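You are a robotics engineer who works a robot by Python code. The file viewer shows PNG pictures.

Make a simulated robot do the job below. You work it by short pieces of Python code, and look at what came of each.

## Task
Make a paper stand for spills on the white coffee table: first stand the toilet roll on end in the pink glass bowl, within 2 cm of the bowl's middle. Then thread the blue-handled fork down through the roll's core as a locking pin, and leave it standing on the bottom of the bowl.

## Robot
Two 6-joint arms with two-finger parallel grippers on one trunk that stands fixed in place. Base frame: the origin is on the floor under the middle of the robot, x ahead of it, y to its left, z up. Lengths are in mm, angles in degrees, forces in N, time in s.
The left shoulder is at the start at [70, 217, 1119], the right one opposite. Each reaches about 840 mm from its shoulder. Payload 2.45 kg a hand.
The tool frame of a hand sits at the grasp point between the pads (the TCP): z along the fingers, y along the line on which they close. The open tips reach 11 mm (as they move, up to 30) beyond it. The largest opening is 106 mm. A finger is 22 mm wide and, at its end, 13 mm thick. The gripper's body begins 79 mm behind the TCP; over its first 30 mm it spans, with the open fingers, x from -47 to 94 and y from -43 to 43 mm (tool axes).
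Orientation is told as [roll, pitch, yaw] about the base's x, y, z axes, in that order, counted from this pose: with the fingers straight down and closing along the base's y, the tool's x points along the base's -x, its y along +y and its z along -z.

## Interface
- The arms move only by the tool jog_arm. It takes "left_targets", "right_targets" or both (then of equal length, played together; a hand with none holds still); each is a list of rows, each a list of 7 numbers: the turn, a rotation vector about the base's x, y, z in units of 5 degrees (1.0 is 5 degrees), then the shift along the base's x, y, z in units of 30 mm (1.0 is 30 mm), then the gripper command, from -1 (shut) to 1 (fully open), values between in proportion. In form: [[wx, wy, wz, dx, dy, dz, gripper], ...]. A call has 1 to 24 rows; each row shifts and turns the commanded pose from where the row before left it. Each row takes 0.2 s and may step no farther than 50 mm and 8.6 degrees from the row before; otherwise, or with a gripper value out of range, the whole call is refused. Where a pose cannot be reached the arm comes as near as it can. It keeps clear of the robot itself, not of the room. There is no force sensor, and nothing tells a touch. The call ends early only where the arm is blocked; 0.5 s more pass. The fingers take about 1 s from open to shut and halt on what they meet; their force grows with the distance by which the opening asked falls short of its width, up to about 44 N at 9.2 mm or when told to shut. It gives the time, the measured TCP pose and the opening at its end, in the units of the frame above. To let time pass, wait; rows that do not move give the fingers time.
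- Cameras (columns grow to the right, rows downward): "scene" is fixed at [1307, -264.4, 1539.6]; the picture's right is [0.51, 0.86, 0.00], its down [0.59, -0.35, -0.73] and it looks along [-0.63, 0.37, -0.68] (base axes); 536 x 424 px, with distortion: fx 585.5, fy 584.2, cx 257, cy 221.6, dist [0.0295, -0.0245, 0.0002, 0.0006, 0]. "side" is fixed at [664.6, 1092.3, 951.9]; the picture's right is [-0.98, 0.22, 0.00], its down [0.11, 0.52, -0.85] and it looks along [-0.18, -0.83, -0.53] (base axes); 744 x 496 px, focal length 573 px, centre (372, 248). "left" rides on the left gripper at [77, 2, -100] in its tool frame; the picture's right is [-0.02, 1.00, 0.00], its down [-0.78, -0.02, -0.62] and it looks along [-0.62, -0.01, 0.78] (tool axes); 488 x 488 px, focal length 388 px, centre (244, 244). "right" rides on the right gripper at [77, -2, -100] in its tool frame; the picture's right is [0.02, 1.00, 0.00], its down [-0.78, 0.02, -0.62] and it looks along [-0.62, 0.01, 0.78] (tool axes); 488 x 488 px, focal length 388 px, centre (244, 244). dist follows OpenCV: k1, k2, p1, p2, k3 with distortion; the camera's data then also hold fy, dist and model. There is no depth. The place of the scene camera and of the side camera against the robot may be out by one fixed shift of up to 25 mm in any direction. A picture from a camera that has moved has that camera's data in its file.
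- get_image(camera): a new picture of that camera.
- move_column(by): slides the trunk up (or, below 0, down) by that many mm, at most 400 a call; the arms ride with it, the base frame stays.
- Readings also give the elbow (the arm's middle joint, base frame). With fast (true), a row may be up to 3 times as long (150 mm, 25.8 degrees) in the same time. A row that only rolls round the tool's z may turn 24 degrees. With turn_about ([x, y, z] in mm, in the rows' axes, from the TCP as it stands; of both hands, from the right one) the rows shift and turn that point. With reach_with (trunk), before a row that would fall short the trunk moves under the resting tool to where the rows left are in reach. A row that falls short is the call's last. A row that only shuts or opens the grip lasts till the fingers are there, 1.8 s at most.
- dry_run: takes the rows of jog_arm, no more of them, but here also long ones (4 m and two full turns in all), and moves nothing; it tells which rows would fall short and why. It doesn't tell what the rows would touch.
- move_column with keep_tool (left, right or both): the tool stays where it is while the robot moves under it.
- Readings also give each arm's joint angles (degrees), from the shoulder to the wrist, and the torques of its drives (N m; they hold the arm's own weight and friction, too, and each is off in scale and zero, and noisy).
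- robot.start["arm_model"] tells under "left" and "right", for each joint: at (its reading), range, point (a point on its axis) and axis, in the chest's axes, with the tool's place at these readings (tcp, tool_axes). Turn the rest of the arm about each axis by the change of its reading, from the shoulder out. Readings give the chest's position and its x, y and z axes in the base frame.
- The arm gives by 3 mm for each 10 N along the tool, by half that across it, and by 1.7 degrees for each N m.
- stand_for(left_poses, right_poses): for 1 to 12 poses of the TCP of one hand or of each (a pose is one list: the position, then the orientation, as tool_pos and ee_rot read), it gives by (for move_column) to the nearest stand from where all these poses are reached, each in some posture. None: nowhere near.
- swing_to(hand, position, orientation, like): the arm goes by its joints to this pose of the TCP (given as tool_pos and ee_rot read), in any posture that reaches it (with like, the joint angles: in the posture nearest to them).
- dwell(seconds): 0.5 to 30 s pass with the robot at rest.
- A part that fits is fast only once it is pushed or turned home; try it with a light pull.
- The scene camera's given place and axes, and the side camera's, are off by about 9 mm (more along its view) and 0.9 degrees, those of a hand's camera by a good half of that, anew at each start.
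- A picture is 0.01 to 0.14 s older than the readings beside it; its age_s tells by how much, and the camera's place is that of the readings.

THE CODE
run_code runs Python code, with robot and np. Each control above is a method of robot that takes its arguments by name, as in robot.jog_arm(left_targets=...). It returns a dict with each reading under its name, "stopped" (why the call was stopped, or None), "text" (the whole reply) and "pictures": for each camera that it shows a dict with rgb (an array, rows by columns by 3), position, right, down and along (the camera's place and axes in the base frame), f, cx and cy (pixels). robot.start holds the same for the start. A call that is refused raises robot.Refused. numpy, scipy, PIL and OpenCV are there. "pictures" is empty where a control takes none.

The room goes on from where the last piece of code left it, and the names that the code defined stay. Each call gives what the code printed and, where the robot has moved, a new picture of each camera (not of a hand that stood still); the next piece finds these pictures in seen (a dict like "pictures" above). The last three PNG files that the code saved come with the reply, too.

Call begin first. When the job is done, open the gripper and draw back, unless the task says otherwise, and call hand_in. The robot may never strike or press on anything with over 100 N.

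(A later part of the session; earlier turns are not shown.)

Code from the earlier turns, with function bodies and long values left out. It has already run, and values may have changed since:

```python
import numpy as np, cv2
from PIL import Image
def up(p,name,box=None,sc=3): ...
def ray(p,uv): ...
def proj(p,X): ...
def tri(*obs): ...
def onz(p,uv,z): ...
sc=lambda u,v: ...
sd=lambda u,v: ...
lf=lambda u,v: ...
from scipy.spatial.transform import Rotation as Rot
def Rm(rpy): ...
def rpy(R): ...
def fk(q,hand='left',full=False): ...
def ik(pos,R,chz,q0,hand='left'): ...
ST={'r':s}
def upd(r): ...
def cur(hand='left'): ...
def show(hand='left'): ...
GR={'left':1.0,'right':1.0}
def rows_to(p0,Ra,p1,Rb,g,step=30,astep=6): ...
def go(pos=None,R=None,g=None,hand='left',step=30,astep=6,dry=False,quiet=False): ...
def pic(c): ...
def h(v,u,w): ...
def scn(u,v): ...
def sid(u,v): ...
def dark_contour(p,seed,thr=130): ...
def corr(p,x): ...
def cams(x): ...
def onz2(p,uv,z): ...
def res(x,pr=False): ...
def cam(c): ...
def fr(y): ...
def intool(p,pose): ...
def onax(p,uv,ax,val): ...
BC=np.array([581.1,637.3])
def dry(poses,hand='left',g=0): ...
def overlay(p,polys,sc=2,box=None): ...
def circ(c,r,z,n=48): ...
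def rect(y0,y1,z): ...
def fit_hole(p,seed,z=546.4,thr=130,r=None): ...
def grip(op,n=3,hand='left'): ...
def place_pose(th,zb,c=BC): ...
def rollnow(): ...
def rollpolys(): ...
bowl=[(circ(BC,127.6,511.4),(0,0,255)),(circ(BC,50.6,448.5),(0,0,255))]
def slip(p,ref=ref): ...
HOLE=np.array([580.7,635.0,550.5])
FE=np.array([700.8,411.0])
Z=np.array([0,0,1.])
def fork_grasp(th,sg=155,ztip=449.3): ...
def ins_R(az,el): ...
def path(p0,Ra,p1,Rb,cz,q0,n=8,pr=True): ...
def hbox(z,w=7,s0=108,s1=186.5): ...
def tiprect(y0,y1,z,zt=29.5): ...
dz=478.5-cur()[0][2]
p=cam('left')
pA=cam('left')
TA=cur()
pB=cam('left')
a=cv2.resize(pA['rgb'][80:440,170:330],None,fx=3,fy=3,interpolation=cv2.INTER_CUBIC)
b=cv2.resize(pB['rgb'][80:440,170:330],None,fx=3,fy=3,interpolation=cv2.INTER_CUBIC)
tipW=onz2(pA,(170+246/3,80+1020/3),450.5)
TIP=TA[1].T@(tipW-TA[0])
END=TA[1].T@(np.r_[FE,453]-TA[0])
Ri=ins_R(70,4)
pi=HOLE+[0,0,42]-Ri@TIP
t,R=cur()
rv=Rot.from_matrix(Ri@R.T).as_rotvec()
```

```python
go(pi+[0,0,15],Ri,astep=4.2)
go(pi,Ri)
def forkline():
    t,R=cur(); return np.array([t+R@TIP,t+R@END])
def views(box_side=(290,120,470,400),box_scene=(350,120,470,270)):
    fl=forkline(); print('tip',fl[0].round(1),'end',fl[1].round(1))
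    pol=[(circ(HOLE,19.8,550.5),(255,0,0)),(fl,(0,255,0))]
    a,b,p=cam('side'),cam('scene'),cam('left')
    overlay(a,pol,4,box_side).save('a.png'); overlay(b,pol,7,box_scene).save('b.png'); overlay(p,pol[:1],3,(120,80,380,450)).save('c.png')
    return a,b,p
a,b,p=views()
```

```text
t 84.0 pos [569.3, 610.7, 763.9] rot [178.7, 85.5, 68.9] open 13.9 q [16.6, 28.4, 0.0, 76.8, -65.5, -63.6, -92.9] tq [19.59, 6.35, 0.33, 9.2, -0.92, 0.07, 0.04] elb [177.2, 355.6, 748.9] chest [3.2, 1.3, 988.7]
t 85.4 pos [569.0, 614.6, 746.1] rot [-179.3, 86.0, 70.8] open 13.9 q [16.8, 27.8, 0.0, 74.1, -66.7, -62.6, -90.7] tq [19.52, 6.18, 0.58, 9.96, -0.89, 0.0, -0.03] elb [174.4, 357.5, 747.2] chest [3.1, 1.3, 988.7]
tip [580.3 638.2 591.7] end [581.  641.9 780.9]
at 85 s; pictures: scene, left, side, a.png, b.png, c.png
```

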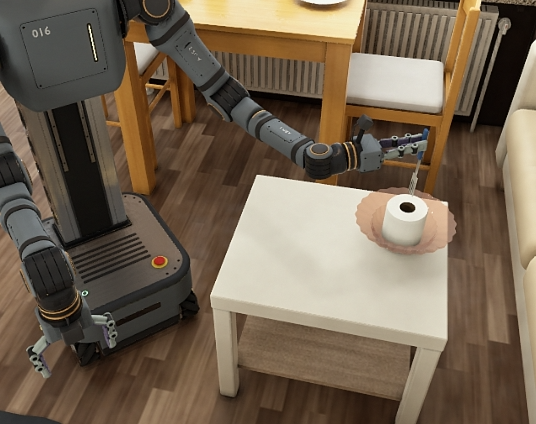

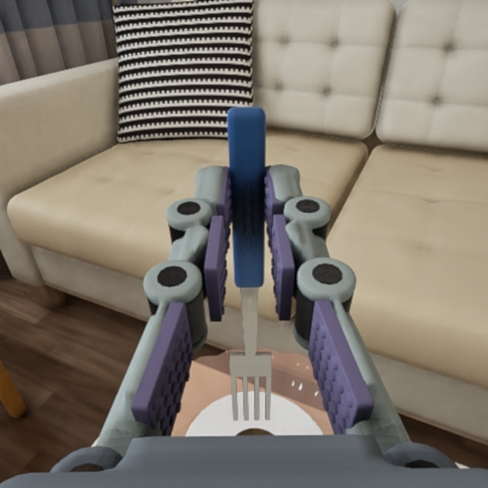

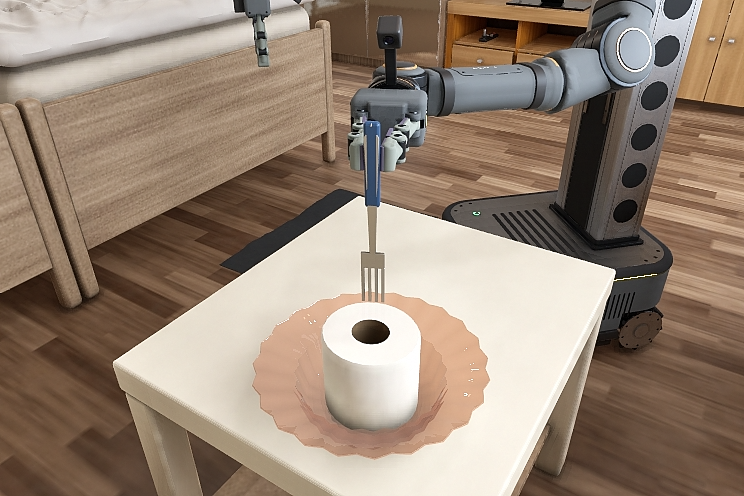

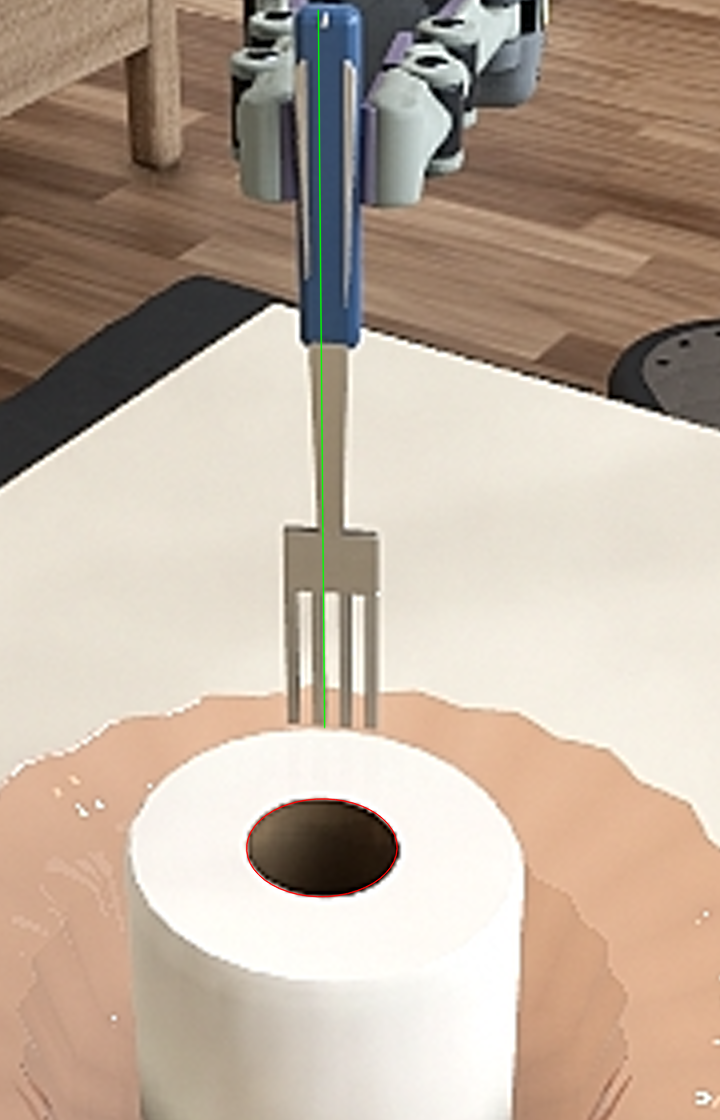

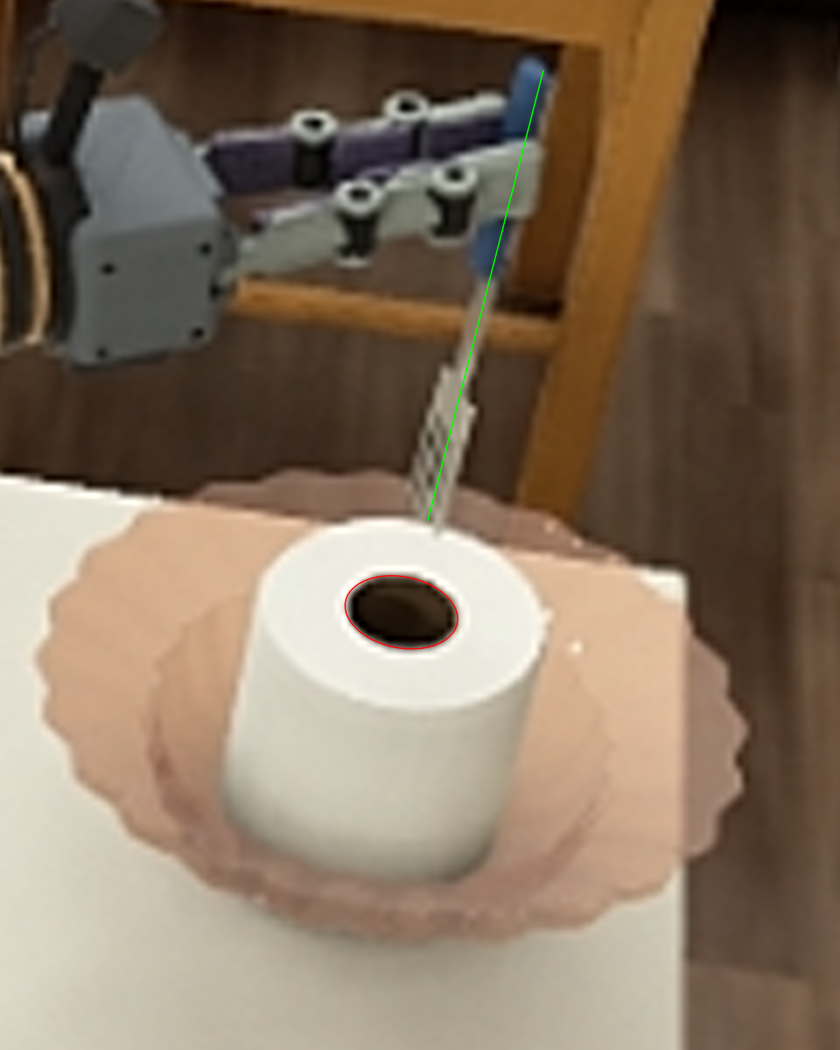

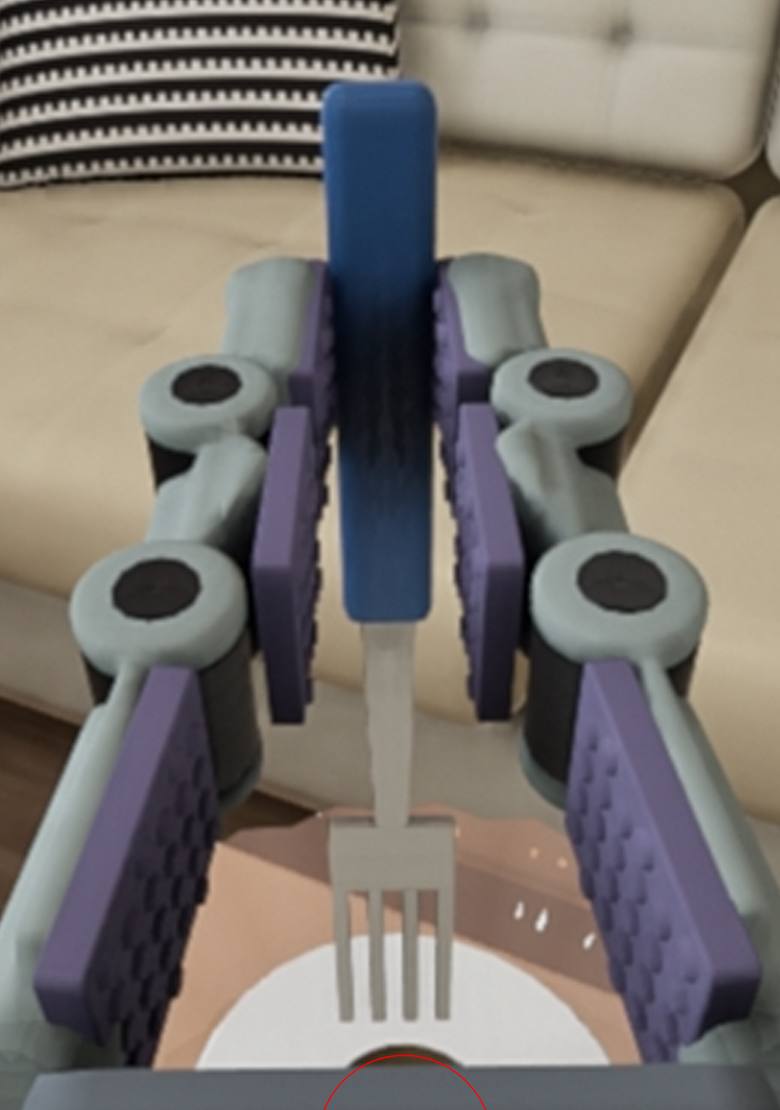

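```python
tp,er=tri((a,(290+333/4,120+726/4)),(b,(350+424/7,120+519/7))); print(tp,er)
en,er=tri((a,(290+329/4,120+8/4)),(b,(350+532/7,120+62/7))); print(en,er)
t,R=cur(); TIP=R.T@(tp-t); END=R.T@(en-t); print(TIP.round(1),END.round(1))
d=HOLE[:2]-tp[:2]
upd(robot.jog_arm(left_targets=[[0,0,0,d[0]/30,d[1]/30,0,GR['left']]])); show()
upd(robot.move_column(by=-34)); show()
a,b,p=views()
```

```text
[578.4 638.  591.7] [0.3, 0.3]
[577.6 640.7 781.4] [1.1, 1.1]
[-155.8    1.    14.4] [33.3 -0.8 29.9]
t 86.0 pos [572.4, 609.5, 746.3] rot [-179.4, 86.1, 70.6] open 13.9 q [17.2, 27.1, 0.0, 74.0, -67.3, -62.8, -91.0] tq [19.62, 5.96, 0.65, 9.35, -0.99, 0.09, 0.03] elb [177.4, 354.8, 746.3] chest [3.2, 1.3, 988.7]
t 87.1 pos [573.1, 609.0, 714.1] rot [-179.4, 86.1, 70.5] open 13.9 q [17.2, 27.0, 0.0, 73.9, -67.4, -62.7, -90.9] tq [19.36, 5.6, 0.37, 9.29, -1.0, 0.07, 0.05] elb [178.1, 354.7, 712.4] chest [3.8, 1.8, 955.4]
tip [582.5 632.1 559.7] end [581.8 635.1 749.4]
at 87 s; pictures: scene, right, left, side, a.png, b.png, c.png
```

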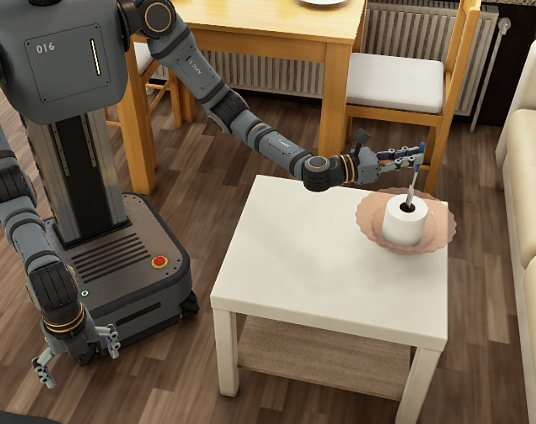

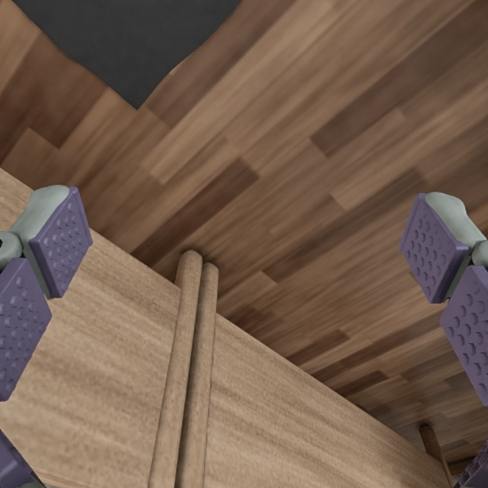

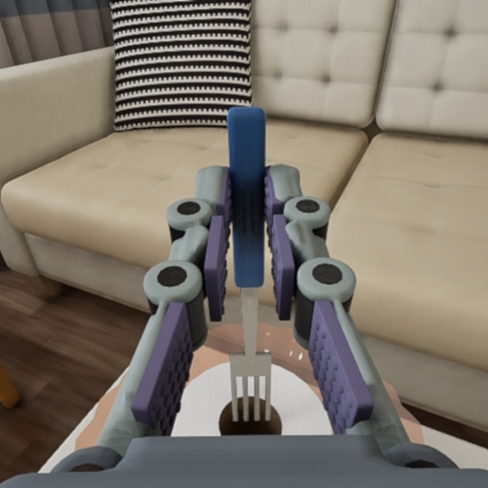

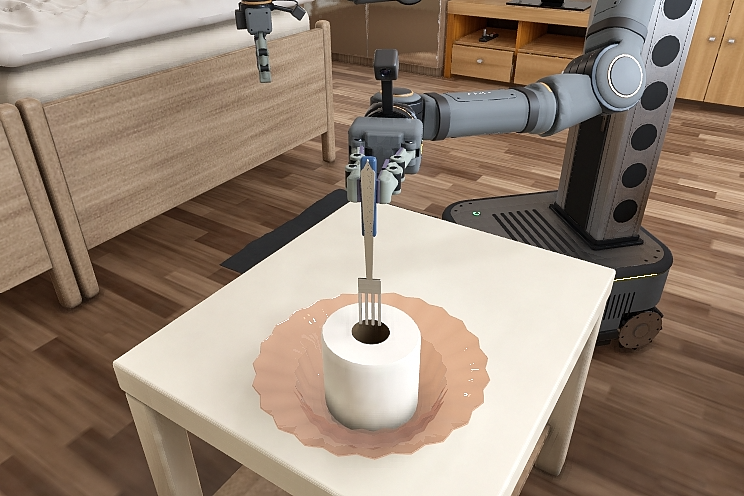

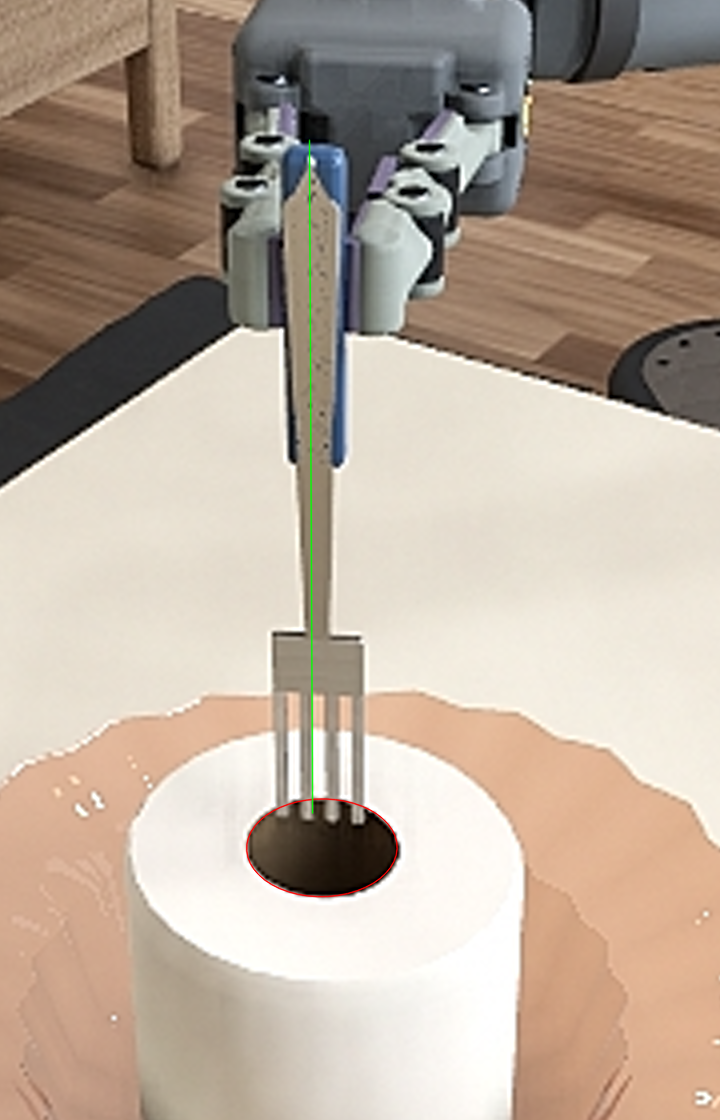

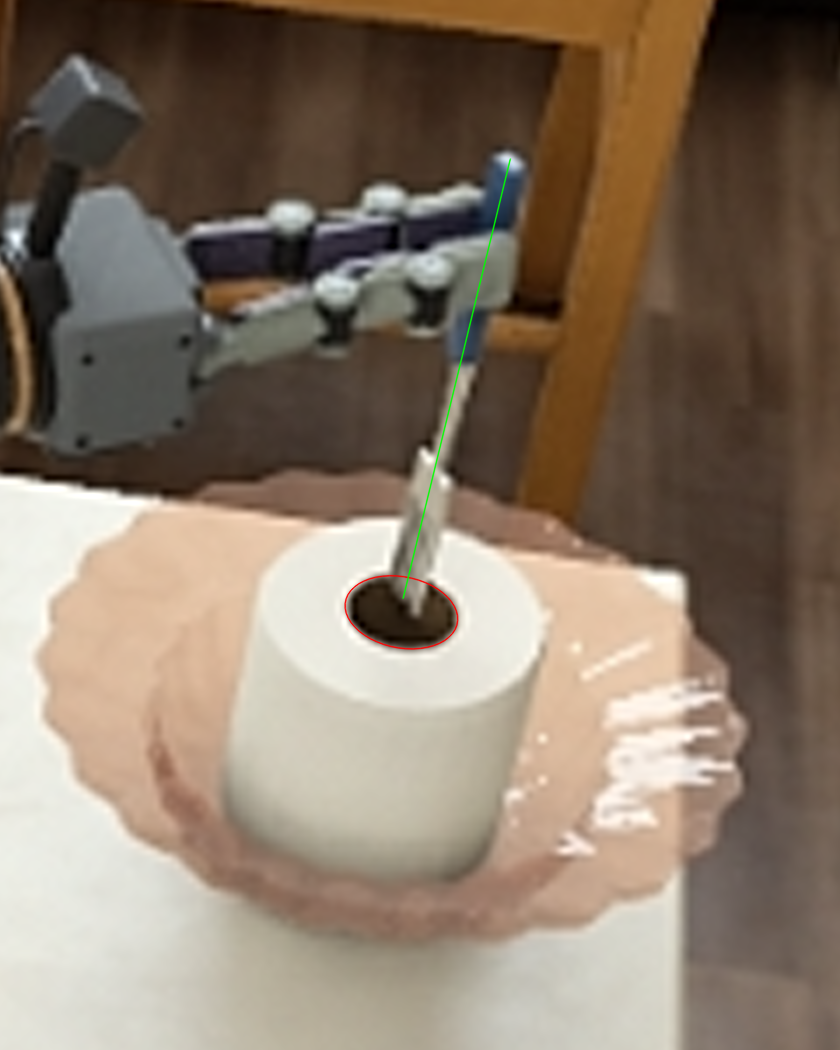

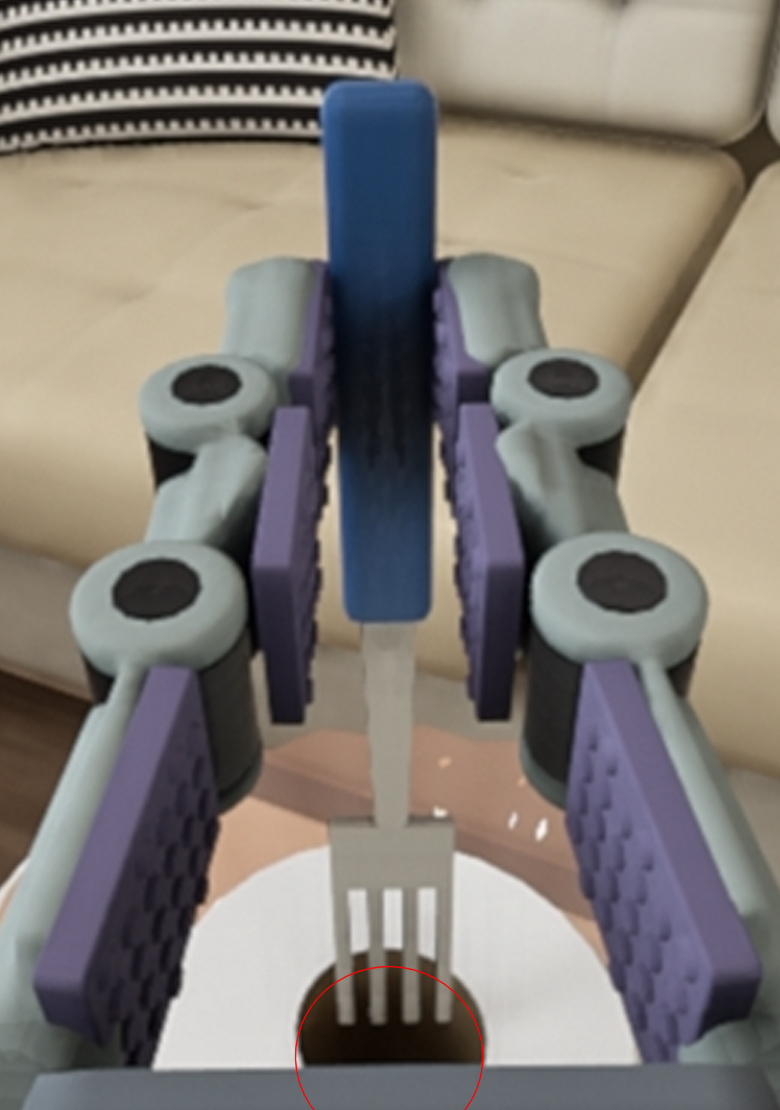

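```python
reff=cam('left')
def fslip(p):
    out=[]
    for im in (reff['rgb'],p['rgb']):
        im=im.astype(float); v=(im[95:125,240:254,2]-im[95:125,240:254,0]).mean(1)
        w=(im[272:300,243:255,2]-im[272:300,243:255,0]).mean(1)
        def cross(v):
            t=(v.max()+v.min())/2; i=np.where((v[:-1]-t)*(v[1:]-t)<0)[0][0]; return i+(t-v[i])/(v[i+1]-v[i])
        out.append([cross(v),cross(w)])
    return (np.array(out[1])-out[0]).round(2)
for d in (-20,-35,-40):
    upd(robot.move_column(by=d)); show(); sl=fslip(cam('left')); print(forkline()[0].round(1),sl)
    if np.abs(sl).max()>1.5: break
a,b,p=views((290,180,470,440))
```

```text
t 88.1 pos [572.3, 609.8, 694.5] rot [-179.7, 86.0, 70.3] open 13.9 q [17.3, 26.9, 0.0, 73.5, -67.8, -62.6, -90.4] tq [18.59, 5.75, 0.58, 9.22, -0.91, 0.09, 0.04] elb [174.9, 354.4, 692.9] chest [3.4, 1.0, 937.7]
[581.8 633.2 540.1] [0.2  0.05]
t 89.2 pos [572.4, 608.7, 657.0] rot [-179.7, 86.0, 70.3] open 13.9 q [17.3, 26.9, 0.0, 73.7, -67.6, -62.7, -90.8] tq [19.56, 5.65, 0.36, 9.4, -1.03, 0.09, 0.02] elb [175.2, 351.3, 655.9] chest [3.5, 1.2, 901.1]
[581.9 632.1 502.6] [0.25 0.01]
t 90.4 pos [571.2, 609.9, 618.7] rot [-179.4, 86.0, 70.9] open 13.9 q [17.2, 26.9, 0.0, 73.6, -67.6, -62.7, -90.6] tq [19.63, 5.74, 0.39, 9.18, -1.02, 0.09, 0.05] elb [175.9, 352.3, 617.9] chest [2.9, 1.6, 863.0]
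[580.5 633.3 464.3] [0.29 0.29]
tip [580.5 633.3 464.3] end [579.7 636.  654. ]
at 90 s; pictures: scene, right, left, side, a.png, b.png, c.png
```

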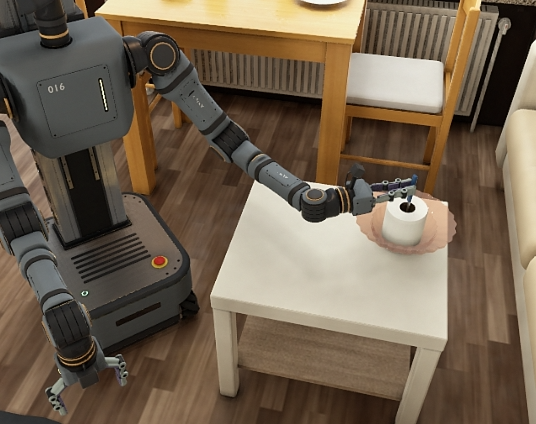

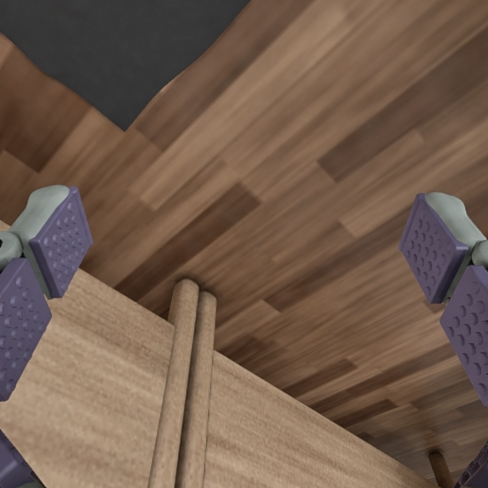

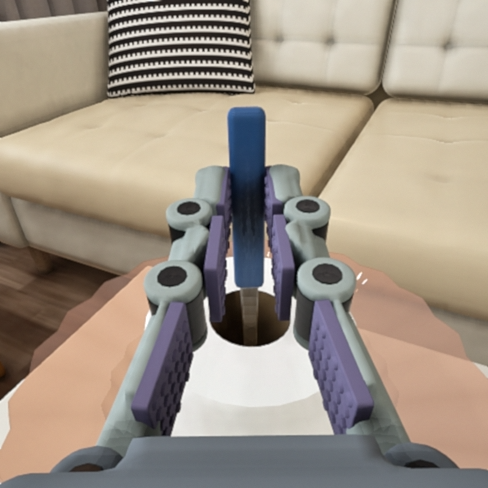

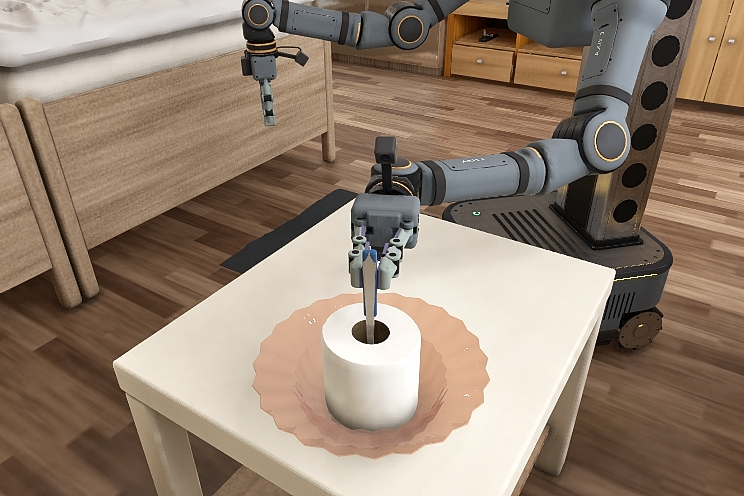

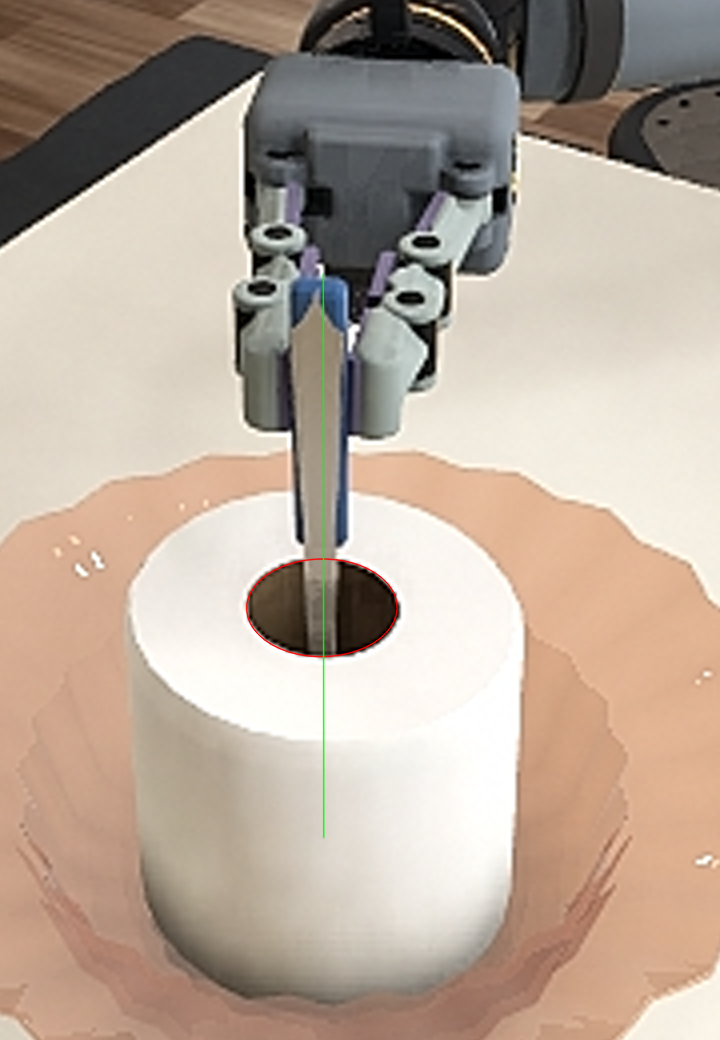

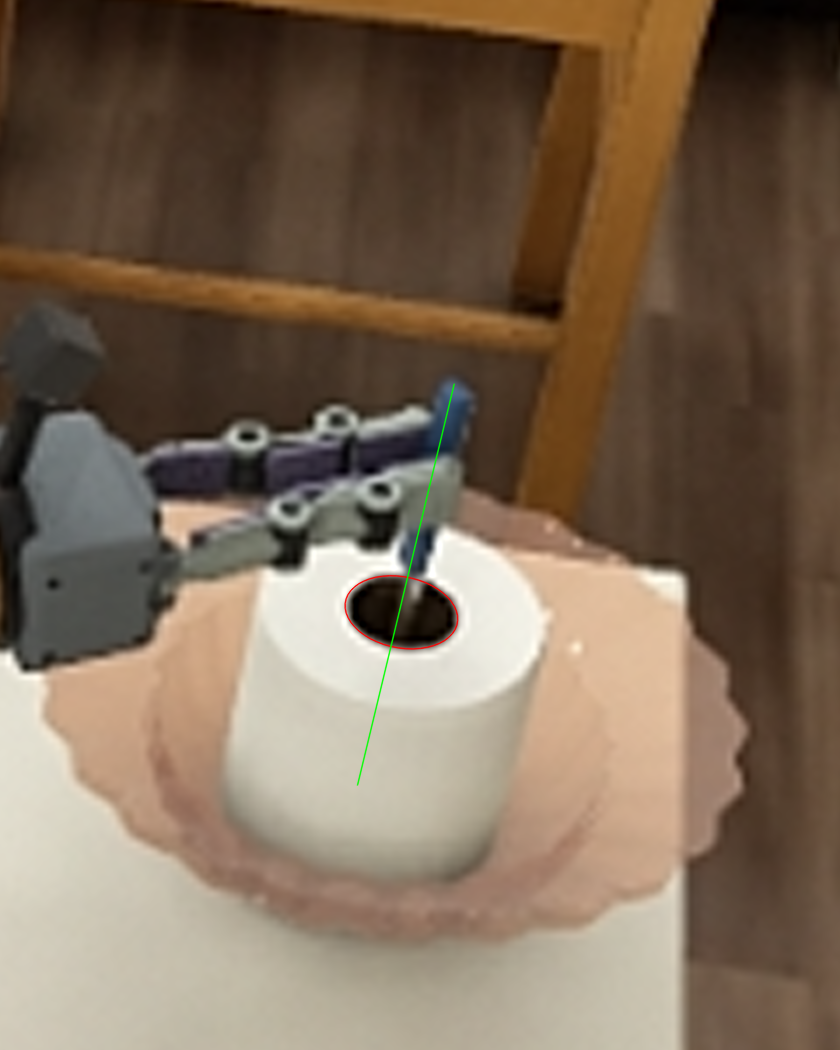

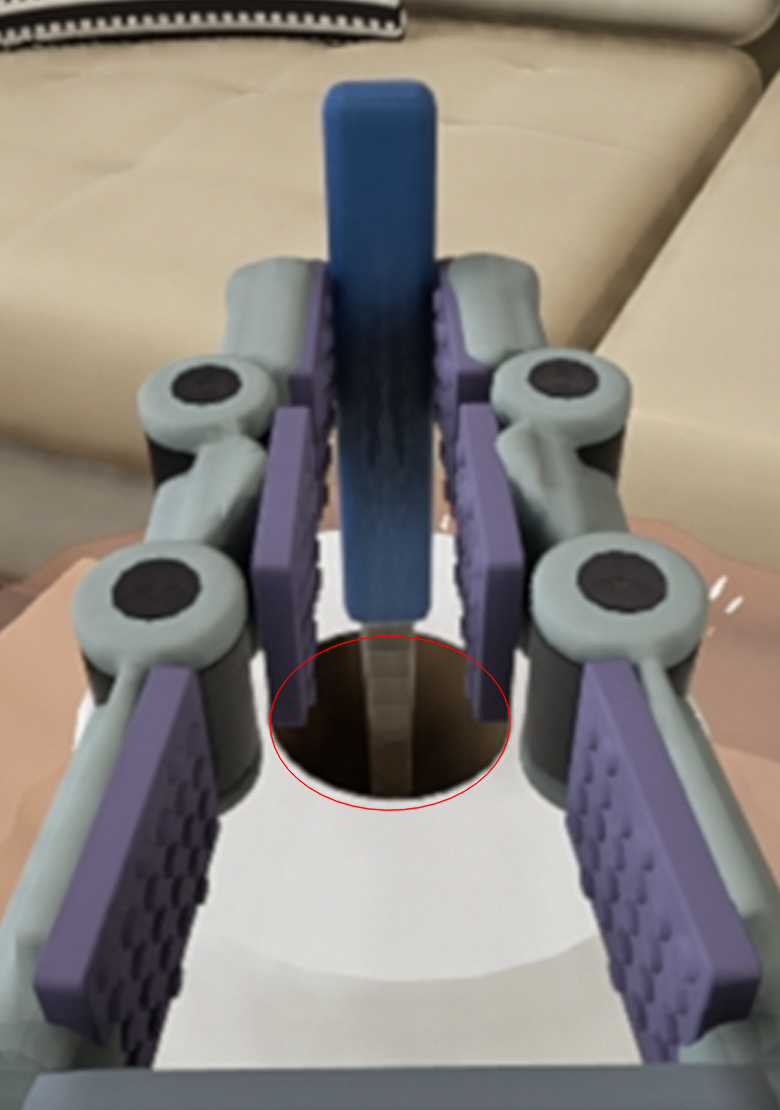

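```python
d3=np.array([np.cos(np.radians(70)),np.sin(np.radians(70)),0]); nax=np.cross(Z,d3)
t,R=cur()
w=nax*6/5/4
upd(robot.jog_arm(left_targets=[[*map(float,w),0,0,0,GR['left']]]*4,turn_about=list(map(float,R@TIP)))); show(); print(forkline().round(1))
reff=cam('left')
tq0=np.array(ST['r']['left_joint torques'])
for d in (-5,-2,-2,-2,-2,-2,-2):
    upd(robot.move_column(by=d)); sl=fslip(cam('left')); tq=np.array(ST['r']['left_joint torques'])
    print(forkline()[0].round(1),sl,(tq-tq0).round(2),ST['r']['left_joint angles'])
    if np.abs(sl).max()>0.6 or abs(tq[4]-tq0[4])>0.35: break
a,b,p=views((290,180,470,440))
```

```text
t 91.6 pos [576.3, 627.3, 620.4] rot [5.2, 88.0, -105.2] open 13.9 q [18.7, 29.8, 0.0, 74.5, -56.9, -62.3, -96.4] tq [19.85, 5.99, 0.73, 9.26, -0.98, 0.25, 0.03] elb [179.6, 365.3, 628.6] chest [2.9, 1.7, 862.9]
[[580.8 635.2 464.2]
 [586.2 656.7 652.6]]
[581.4 634.3 457.2] [-0.01 -0.02] [-1.27  0.8  -0.21  0.05  0.02 -0.02  0.  ] [18.7, 29.7, 0.0, 74.4, -57.1, -62.2, -96.2]
[583.1 632.6 455.7] [-0.   -0.05] [-1.17  0.77 -0.43  0.55  0.04 -0.05  0.01] [18.8, 29.8, 0.0, 74.6, -56.9, -62.4, -96.5]
[582.3 633.9 455.4] [0.02 0.03] [-0.35  0.04 -0.31 -0.04 -0.01 -0.06  0.  ] [18.8, 29.6, 0.0, 74.1, -57.3, -62.2, -96.2]
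[583.  634.5 453.3] [-0.01 -0.02] [-1.32  0.71 -0.27  0.23  0.08 -0.03 -0.04] [18.7, 29.8, 0.0, 74.5, -56.9, -62.3, -96.5]
[582.7 634.4 453.2] [0.01 0.01] [-2.72 -0.29 -0.48 -1.36  0.56 -0.05  0.08] [18.9, 29.8, 0.0, 74.7, -56.9, -62.5, -96.9]
tip [582.7 634.4 453.2] end [588.5 655.8 641.6]
at 95 s; pictures: scene, right, left, side, a.png, b.png, c.png
```

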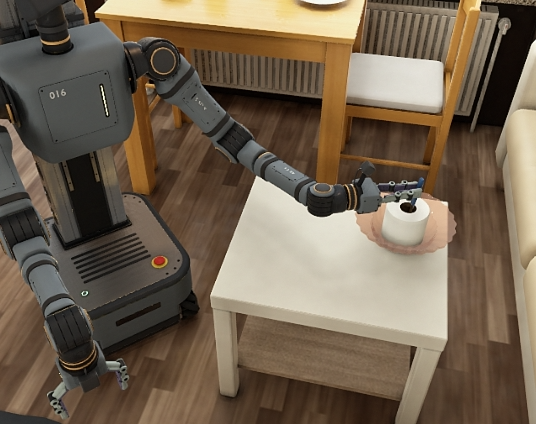

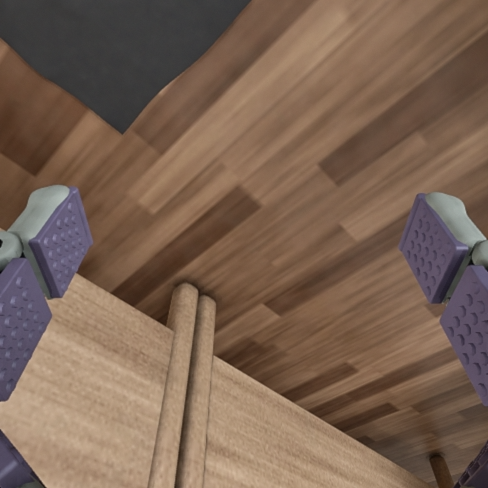

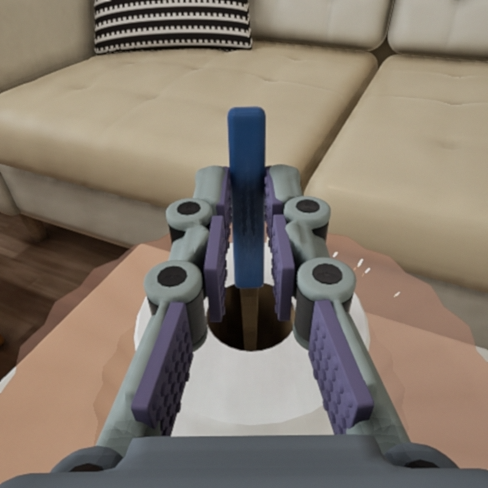

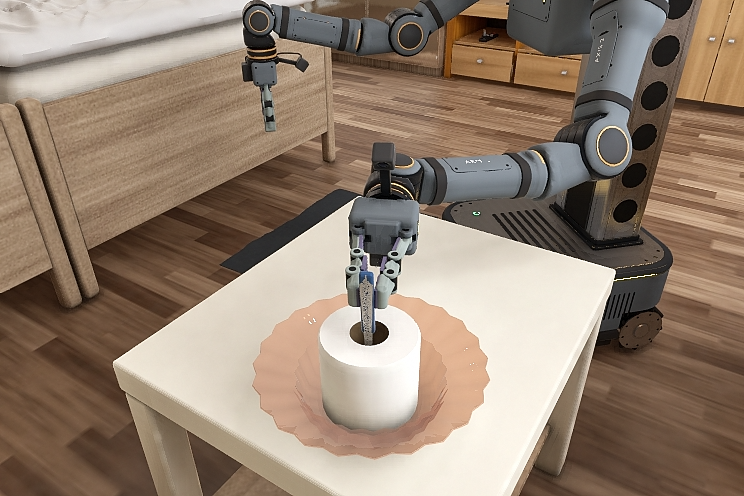

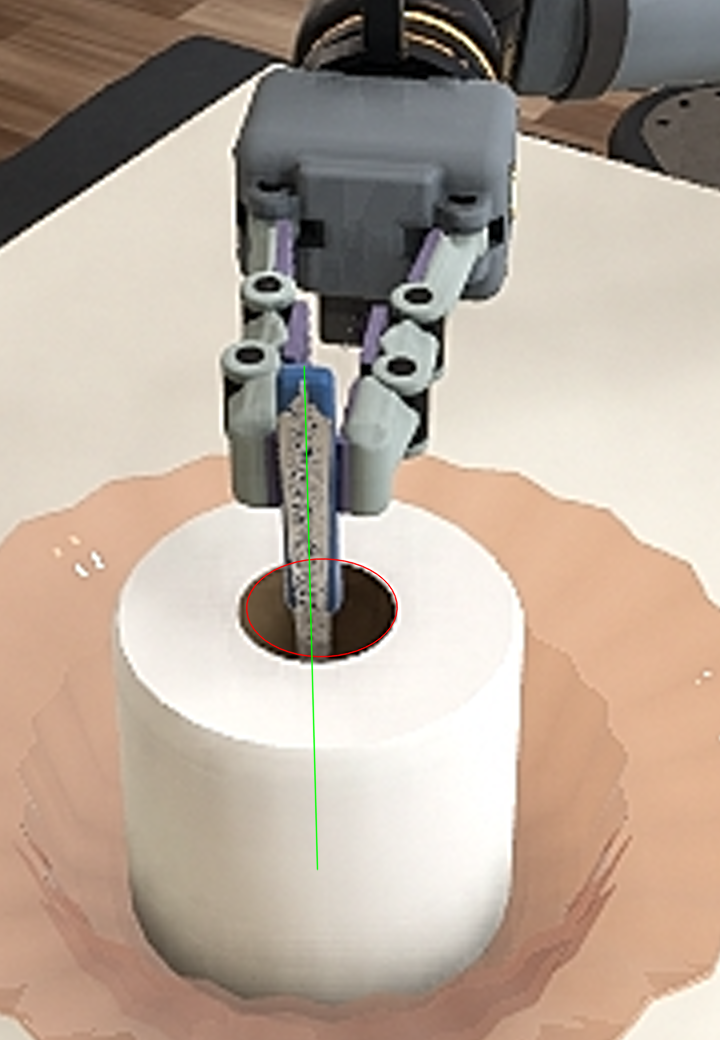

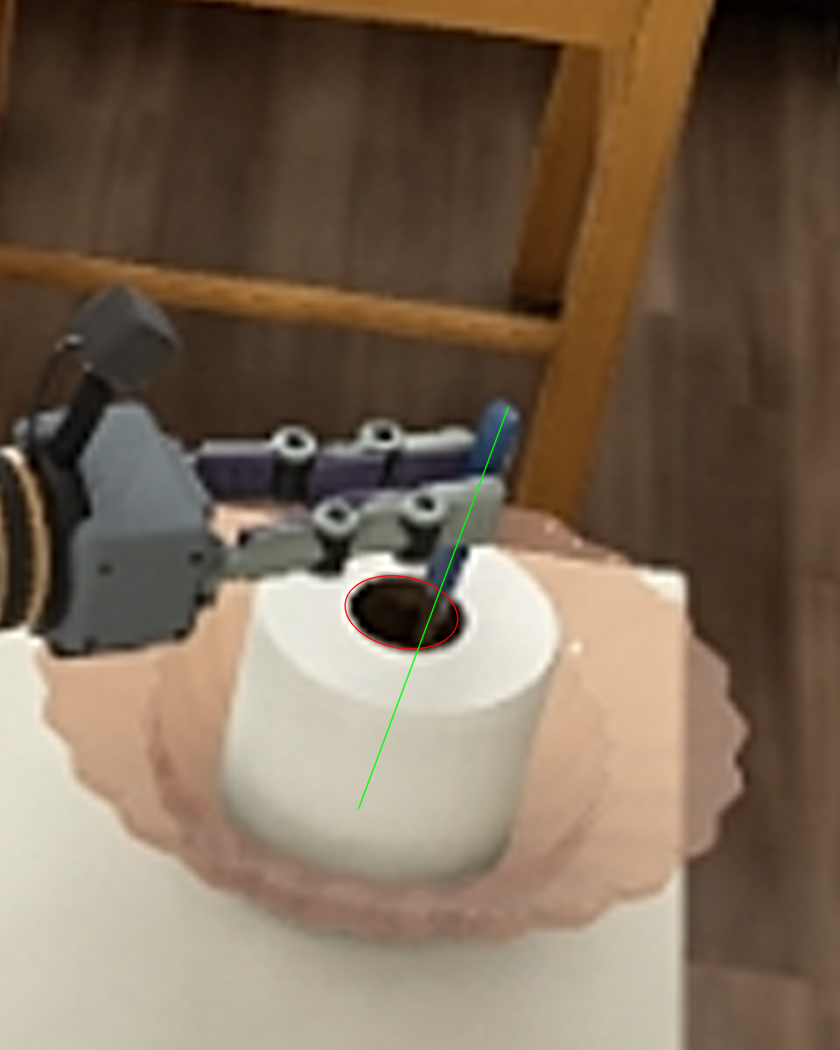

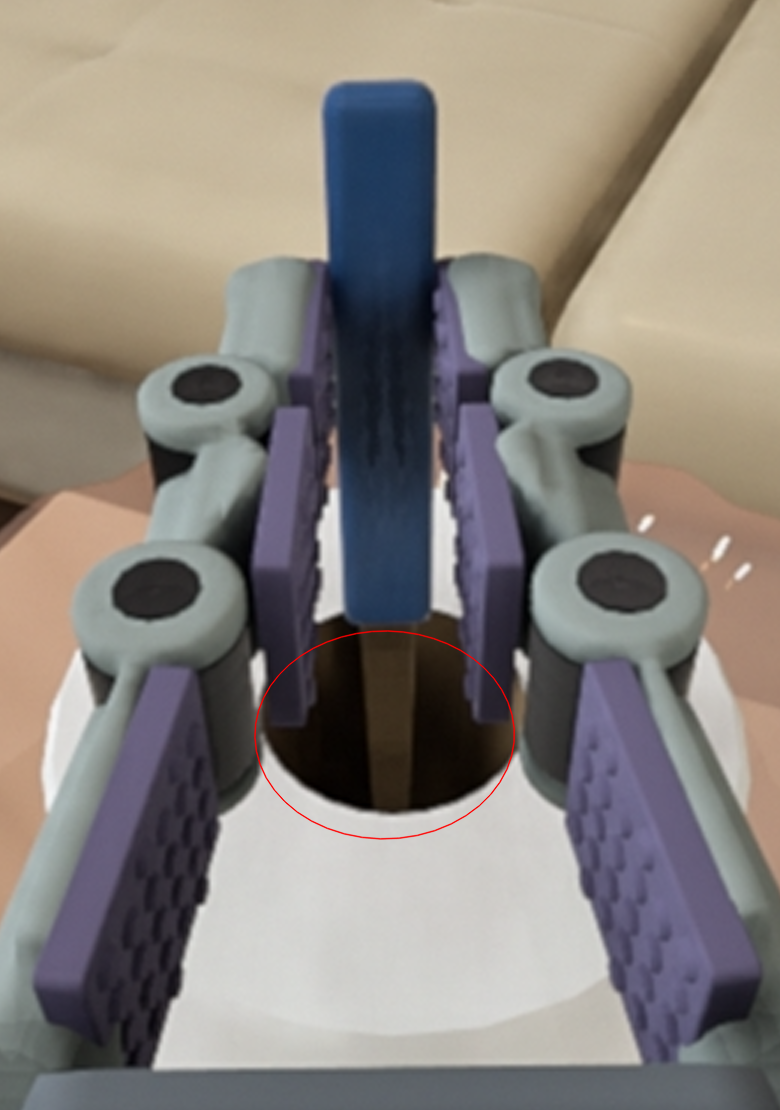

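```python
grip(18,3); grip(45,3)
upd(robot.dwell(seconds=1)); show()
a,b,p=views((290,180,470,440))
```

```text
t 96.0 pos [578.2, 624.8, 607.3] rot [0.2, 88.1, -110.0] open 17.9 q [18.9, 29.6, 0.0, 74.4, -57.2, -62.4, -96.6] tq [18.92, 6.49, 0.61, 9.4, -0.92, 0.17, 0.01] elb [182.6, 365.3, 609.6] chest [2.3, 1.0, 848.5]
t 97.2 pos [577.7, 625.3, 606.1] rot [-0.7, 88.0, -110.9] open 44.9 q [19.0, 29.7, 0.0, 74.4, -57.0, -62.3, -96.8] tq [19.1, 6.09, 0.5, 9.53, -0.93, 0.18, -0.01] elb [182.6, 365.3, 609.6] chest [2.3, 1.0, 848.5]
t 98.2 pos [577.7, 625.3, 606.0] rot [-0.7, 88.0, -110.9] open 44.9 q [19.0, 29.7, 0.0, 74.4, -57.0, -62.3, -96.8] tq [19.15, 6.63, 0.5, 9.44, -0.87, 0.12, 0.0] elb [182.6, 365.3, 609.6] chest [2.3, 1.0, 848.5]
tip [581.7 633.4 449.8] end [587.6 654.7 638.2]
at 98 s; pictures: scene, left, side, a.png, b.png, c.png
```

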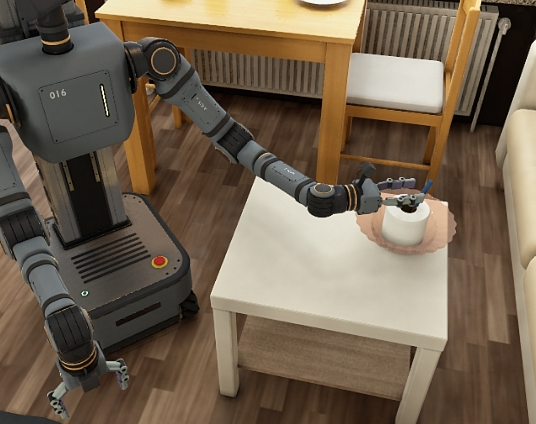

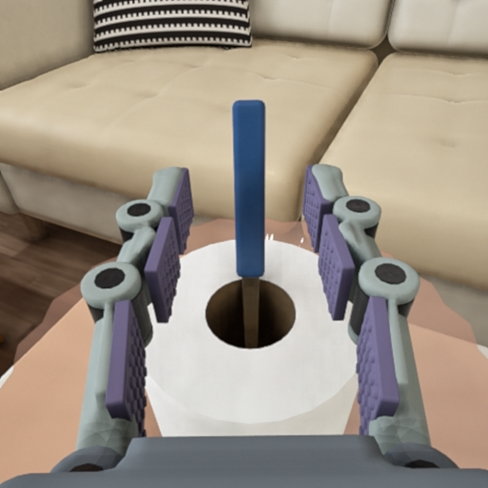

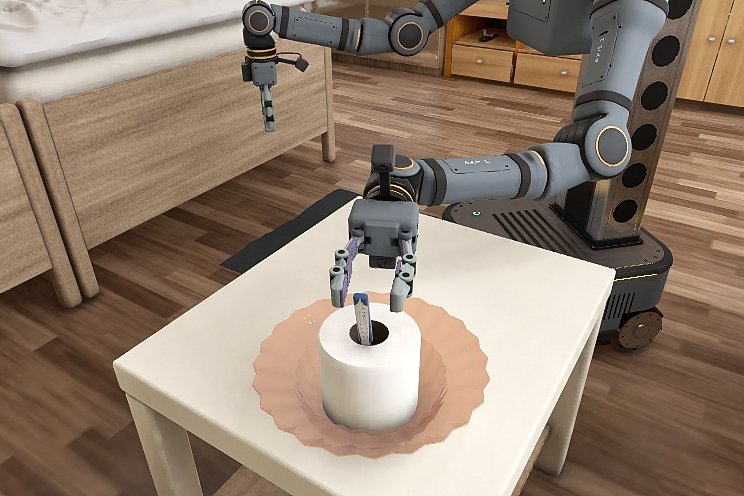

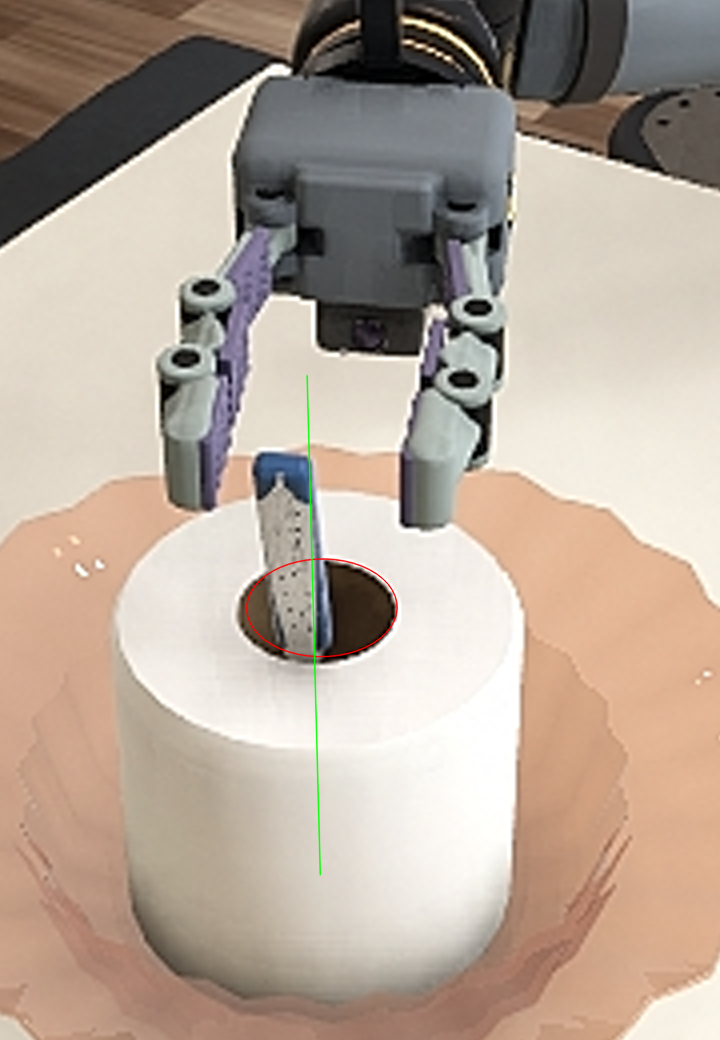

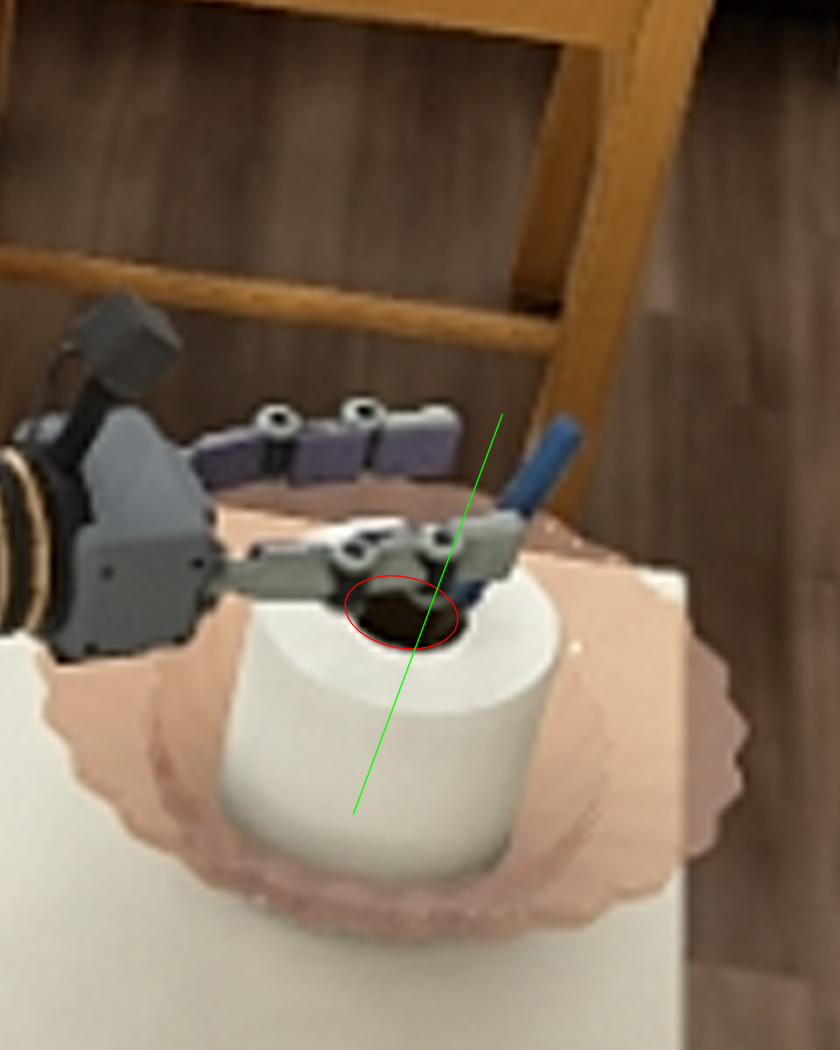

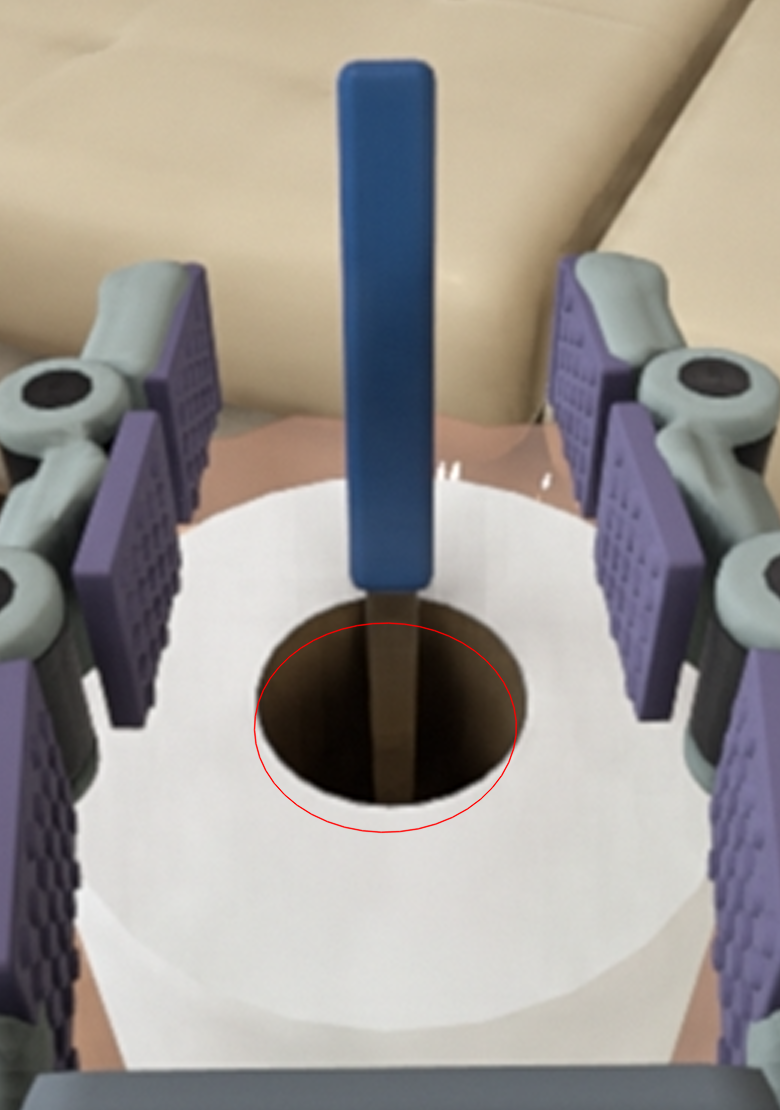

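```python
t,R=cur()
go(t-50*d3+[0,0,30],R,step=12)
upd(robot.move_column(by=130)); grip(106,3)
upd(robot.dwell(seconds=3))
a,b,p=cam('side'),cam('scene'),cam('left')
pol=bowl+[(circ(BC,20.4,551.5),(255,0,0)),(circ(BC,52.3,551.5),(255,0,0))]
overlay(a,pol,4,(240,260,500,470)).save('a.png'); overlay(b,pol,7,(350,150,470,270)).save('b.png'); overlay(p,pol,2).save('c.png')
```

```text
t 99.8 pos [559.9, 577.9, 637.0] rot [-1.9, 87.9, -112.2] open 44.9 q [13.9, 28.1, 0.0, 88.8, -55.1, -70.1, -104.3] tq [18.76, 5.65, 0.49, 8.94, -1.04, 0.34, 0.04] elb [162.3, 357.2, 603.7] chest [2.2, 0.9, 848.5]
t 103.3 pos [560.5, 577.7, 766.8] rot [-4.0, 87.8, -114.3] open 105.6 q [14.1, 28.1, 0.0, 88.7, -55.1, -70.2, -104.6] tq [17.74, 5.63, 0.37, 9.37, -0.9, 0.27, 0.02] elb [165.5, 359.4, 729.5] chest [3.3, 0.7, 977.1]
at 106 s; pictures: scene, right, left, side, a.png, b.png, c.png
```

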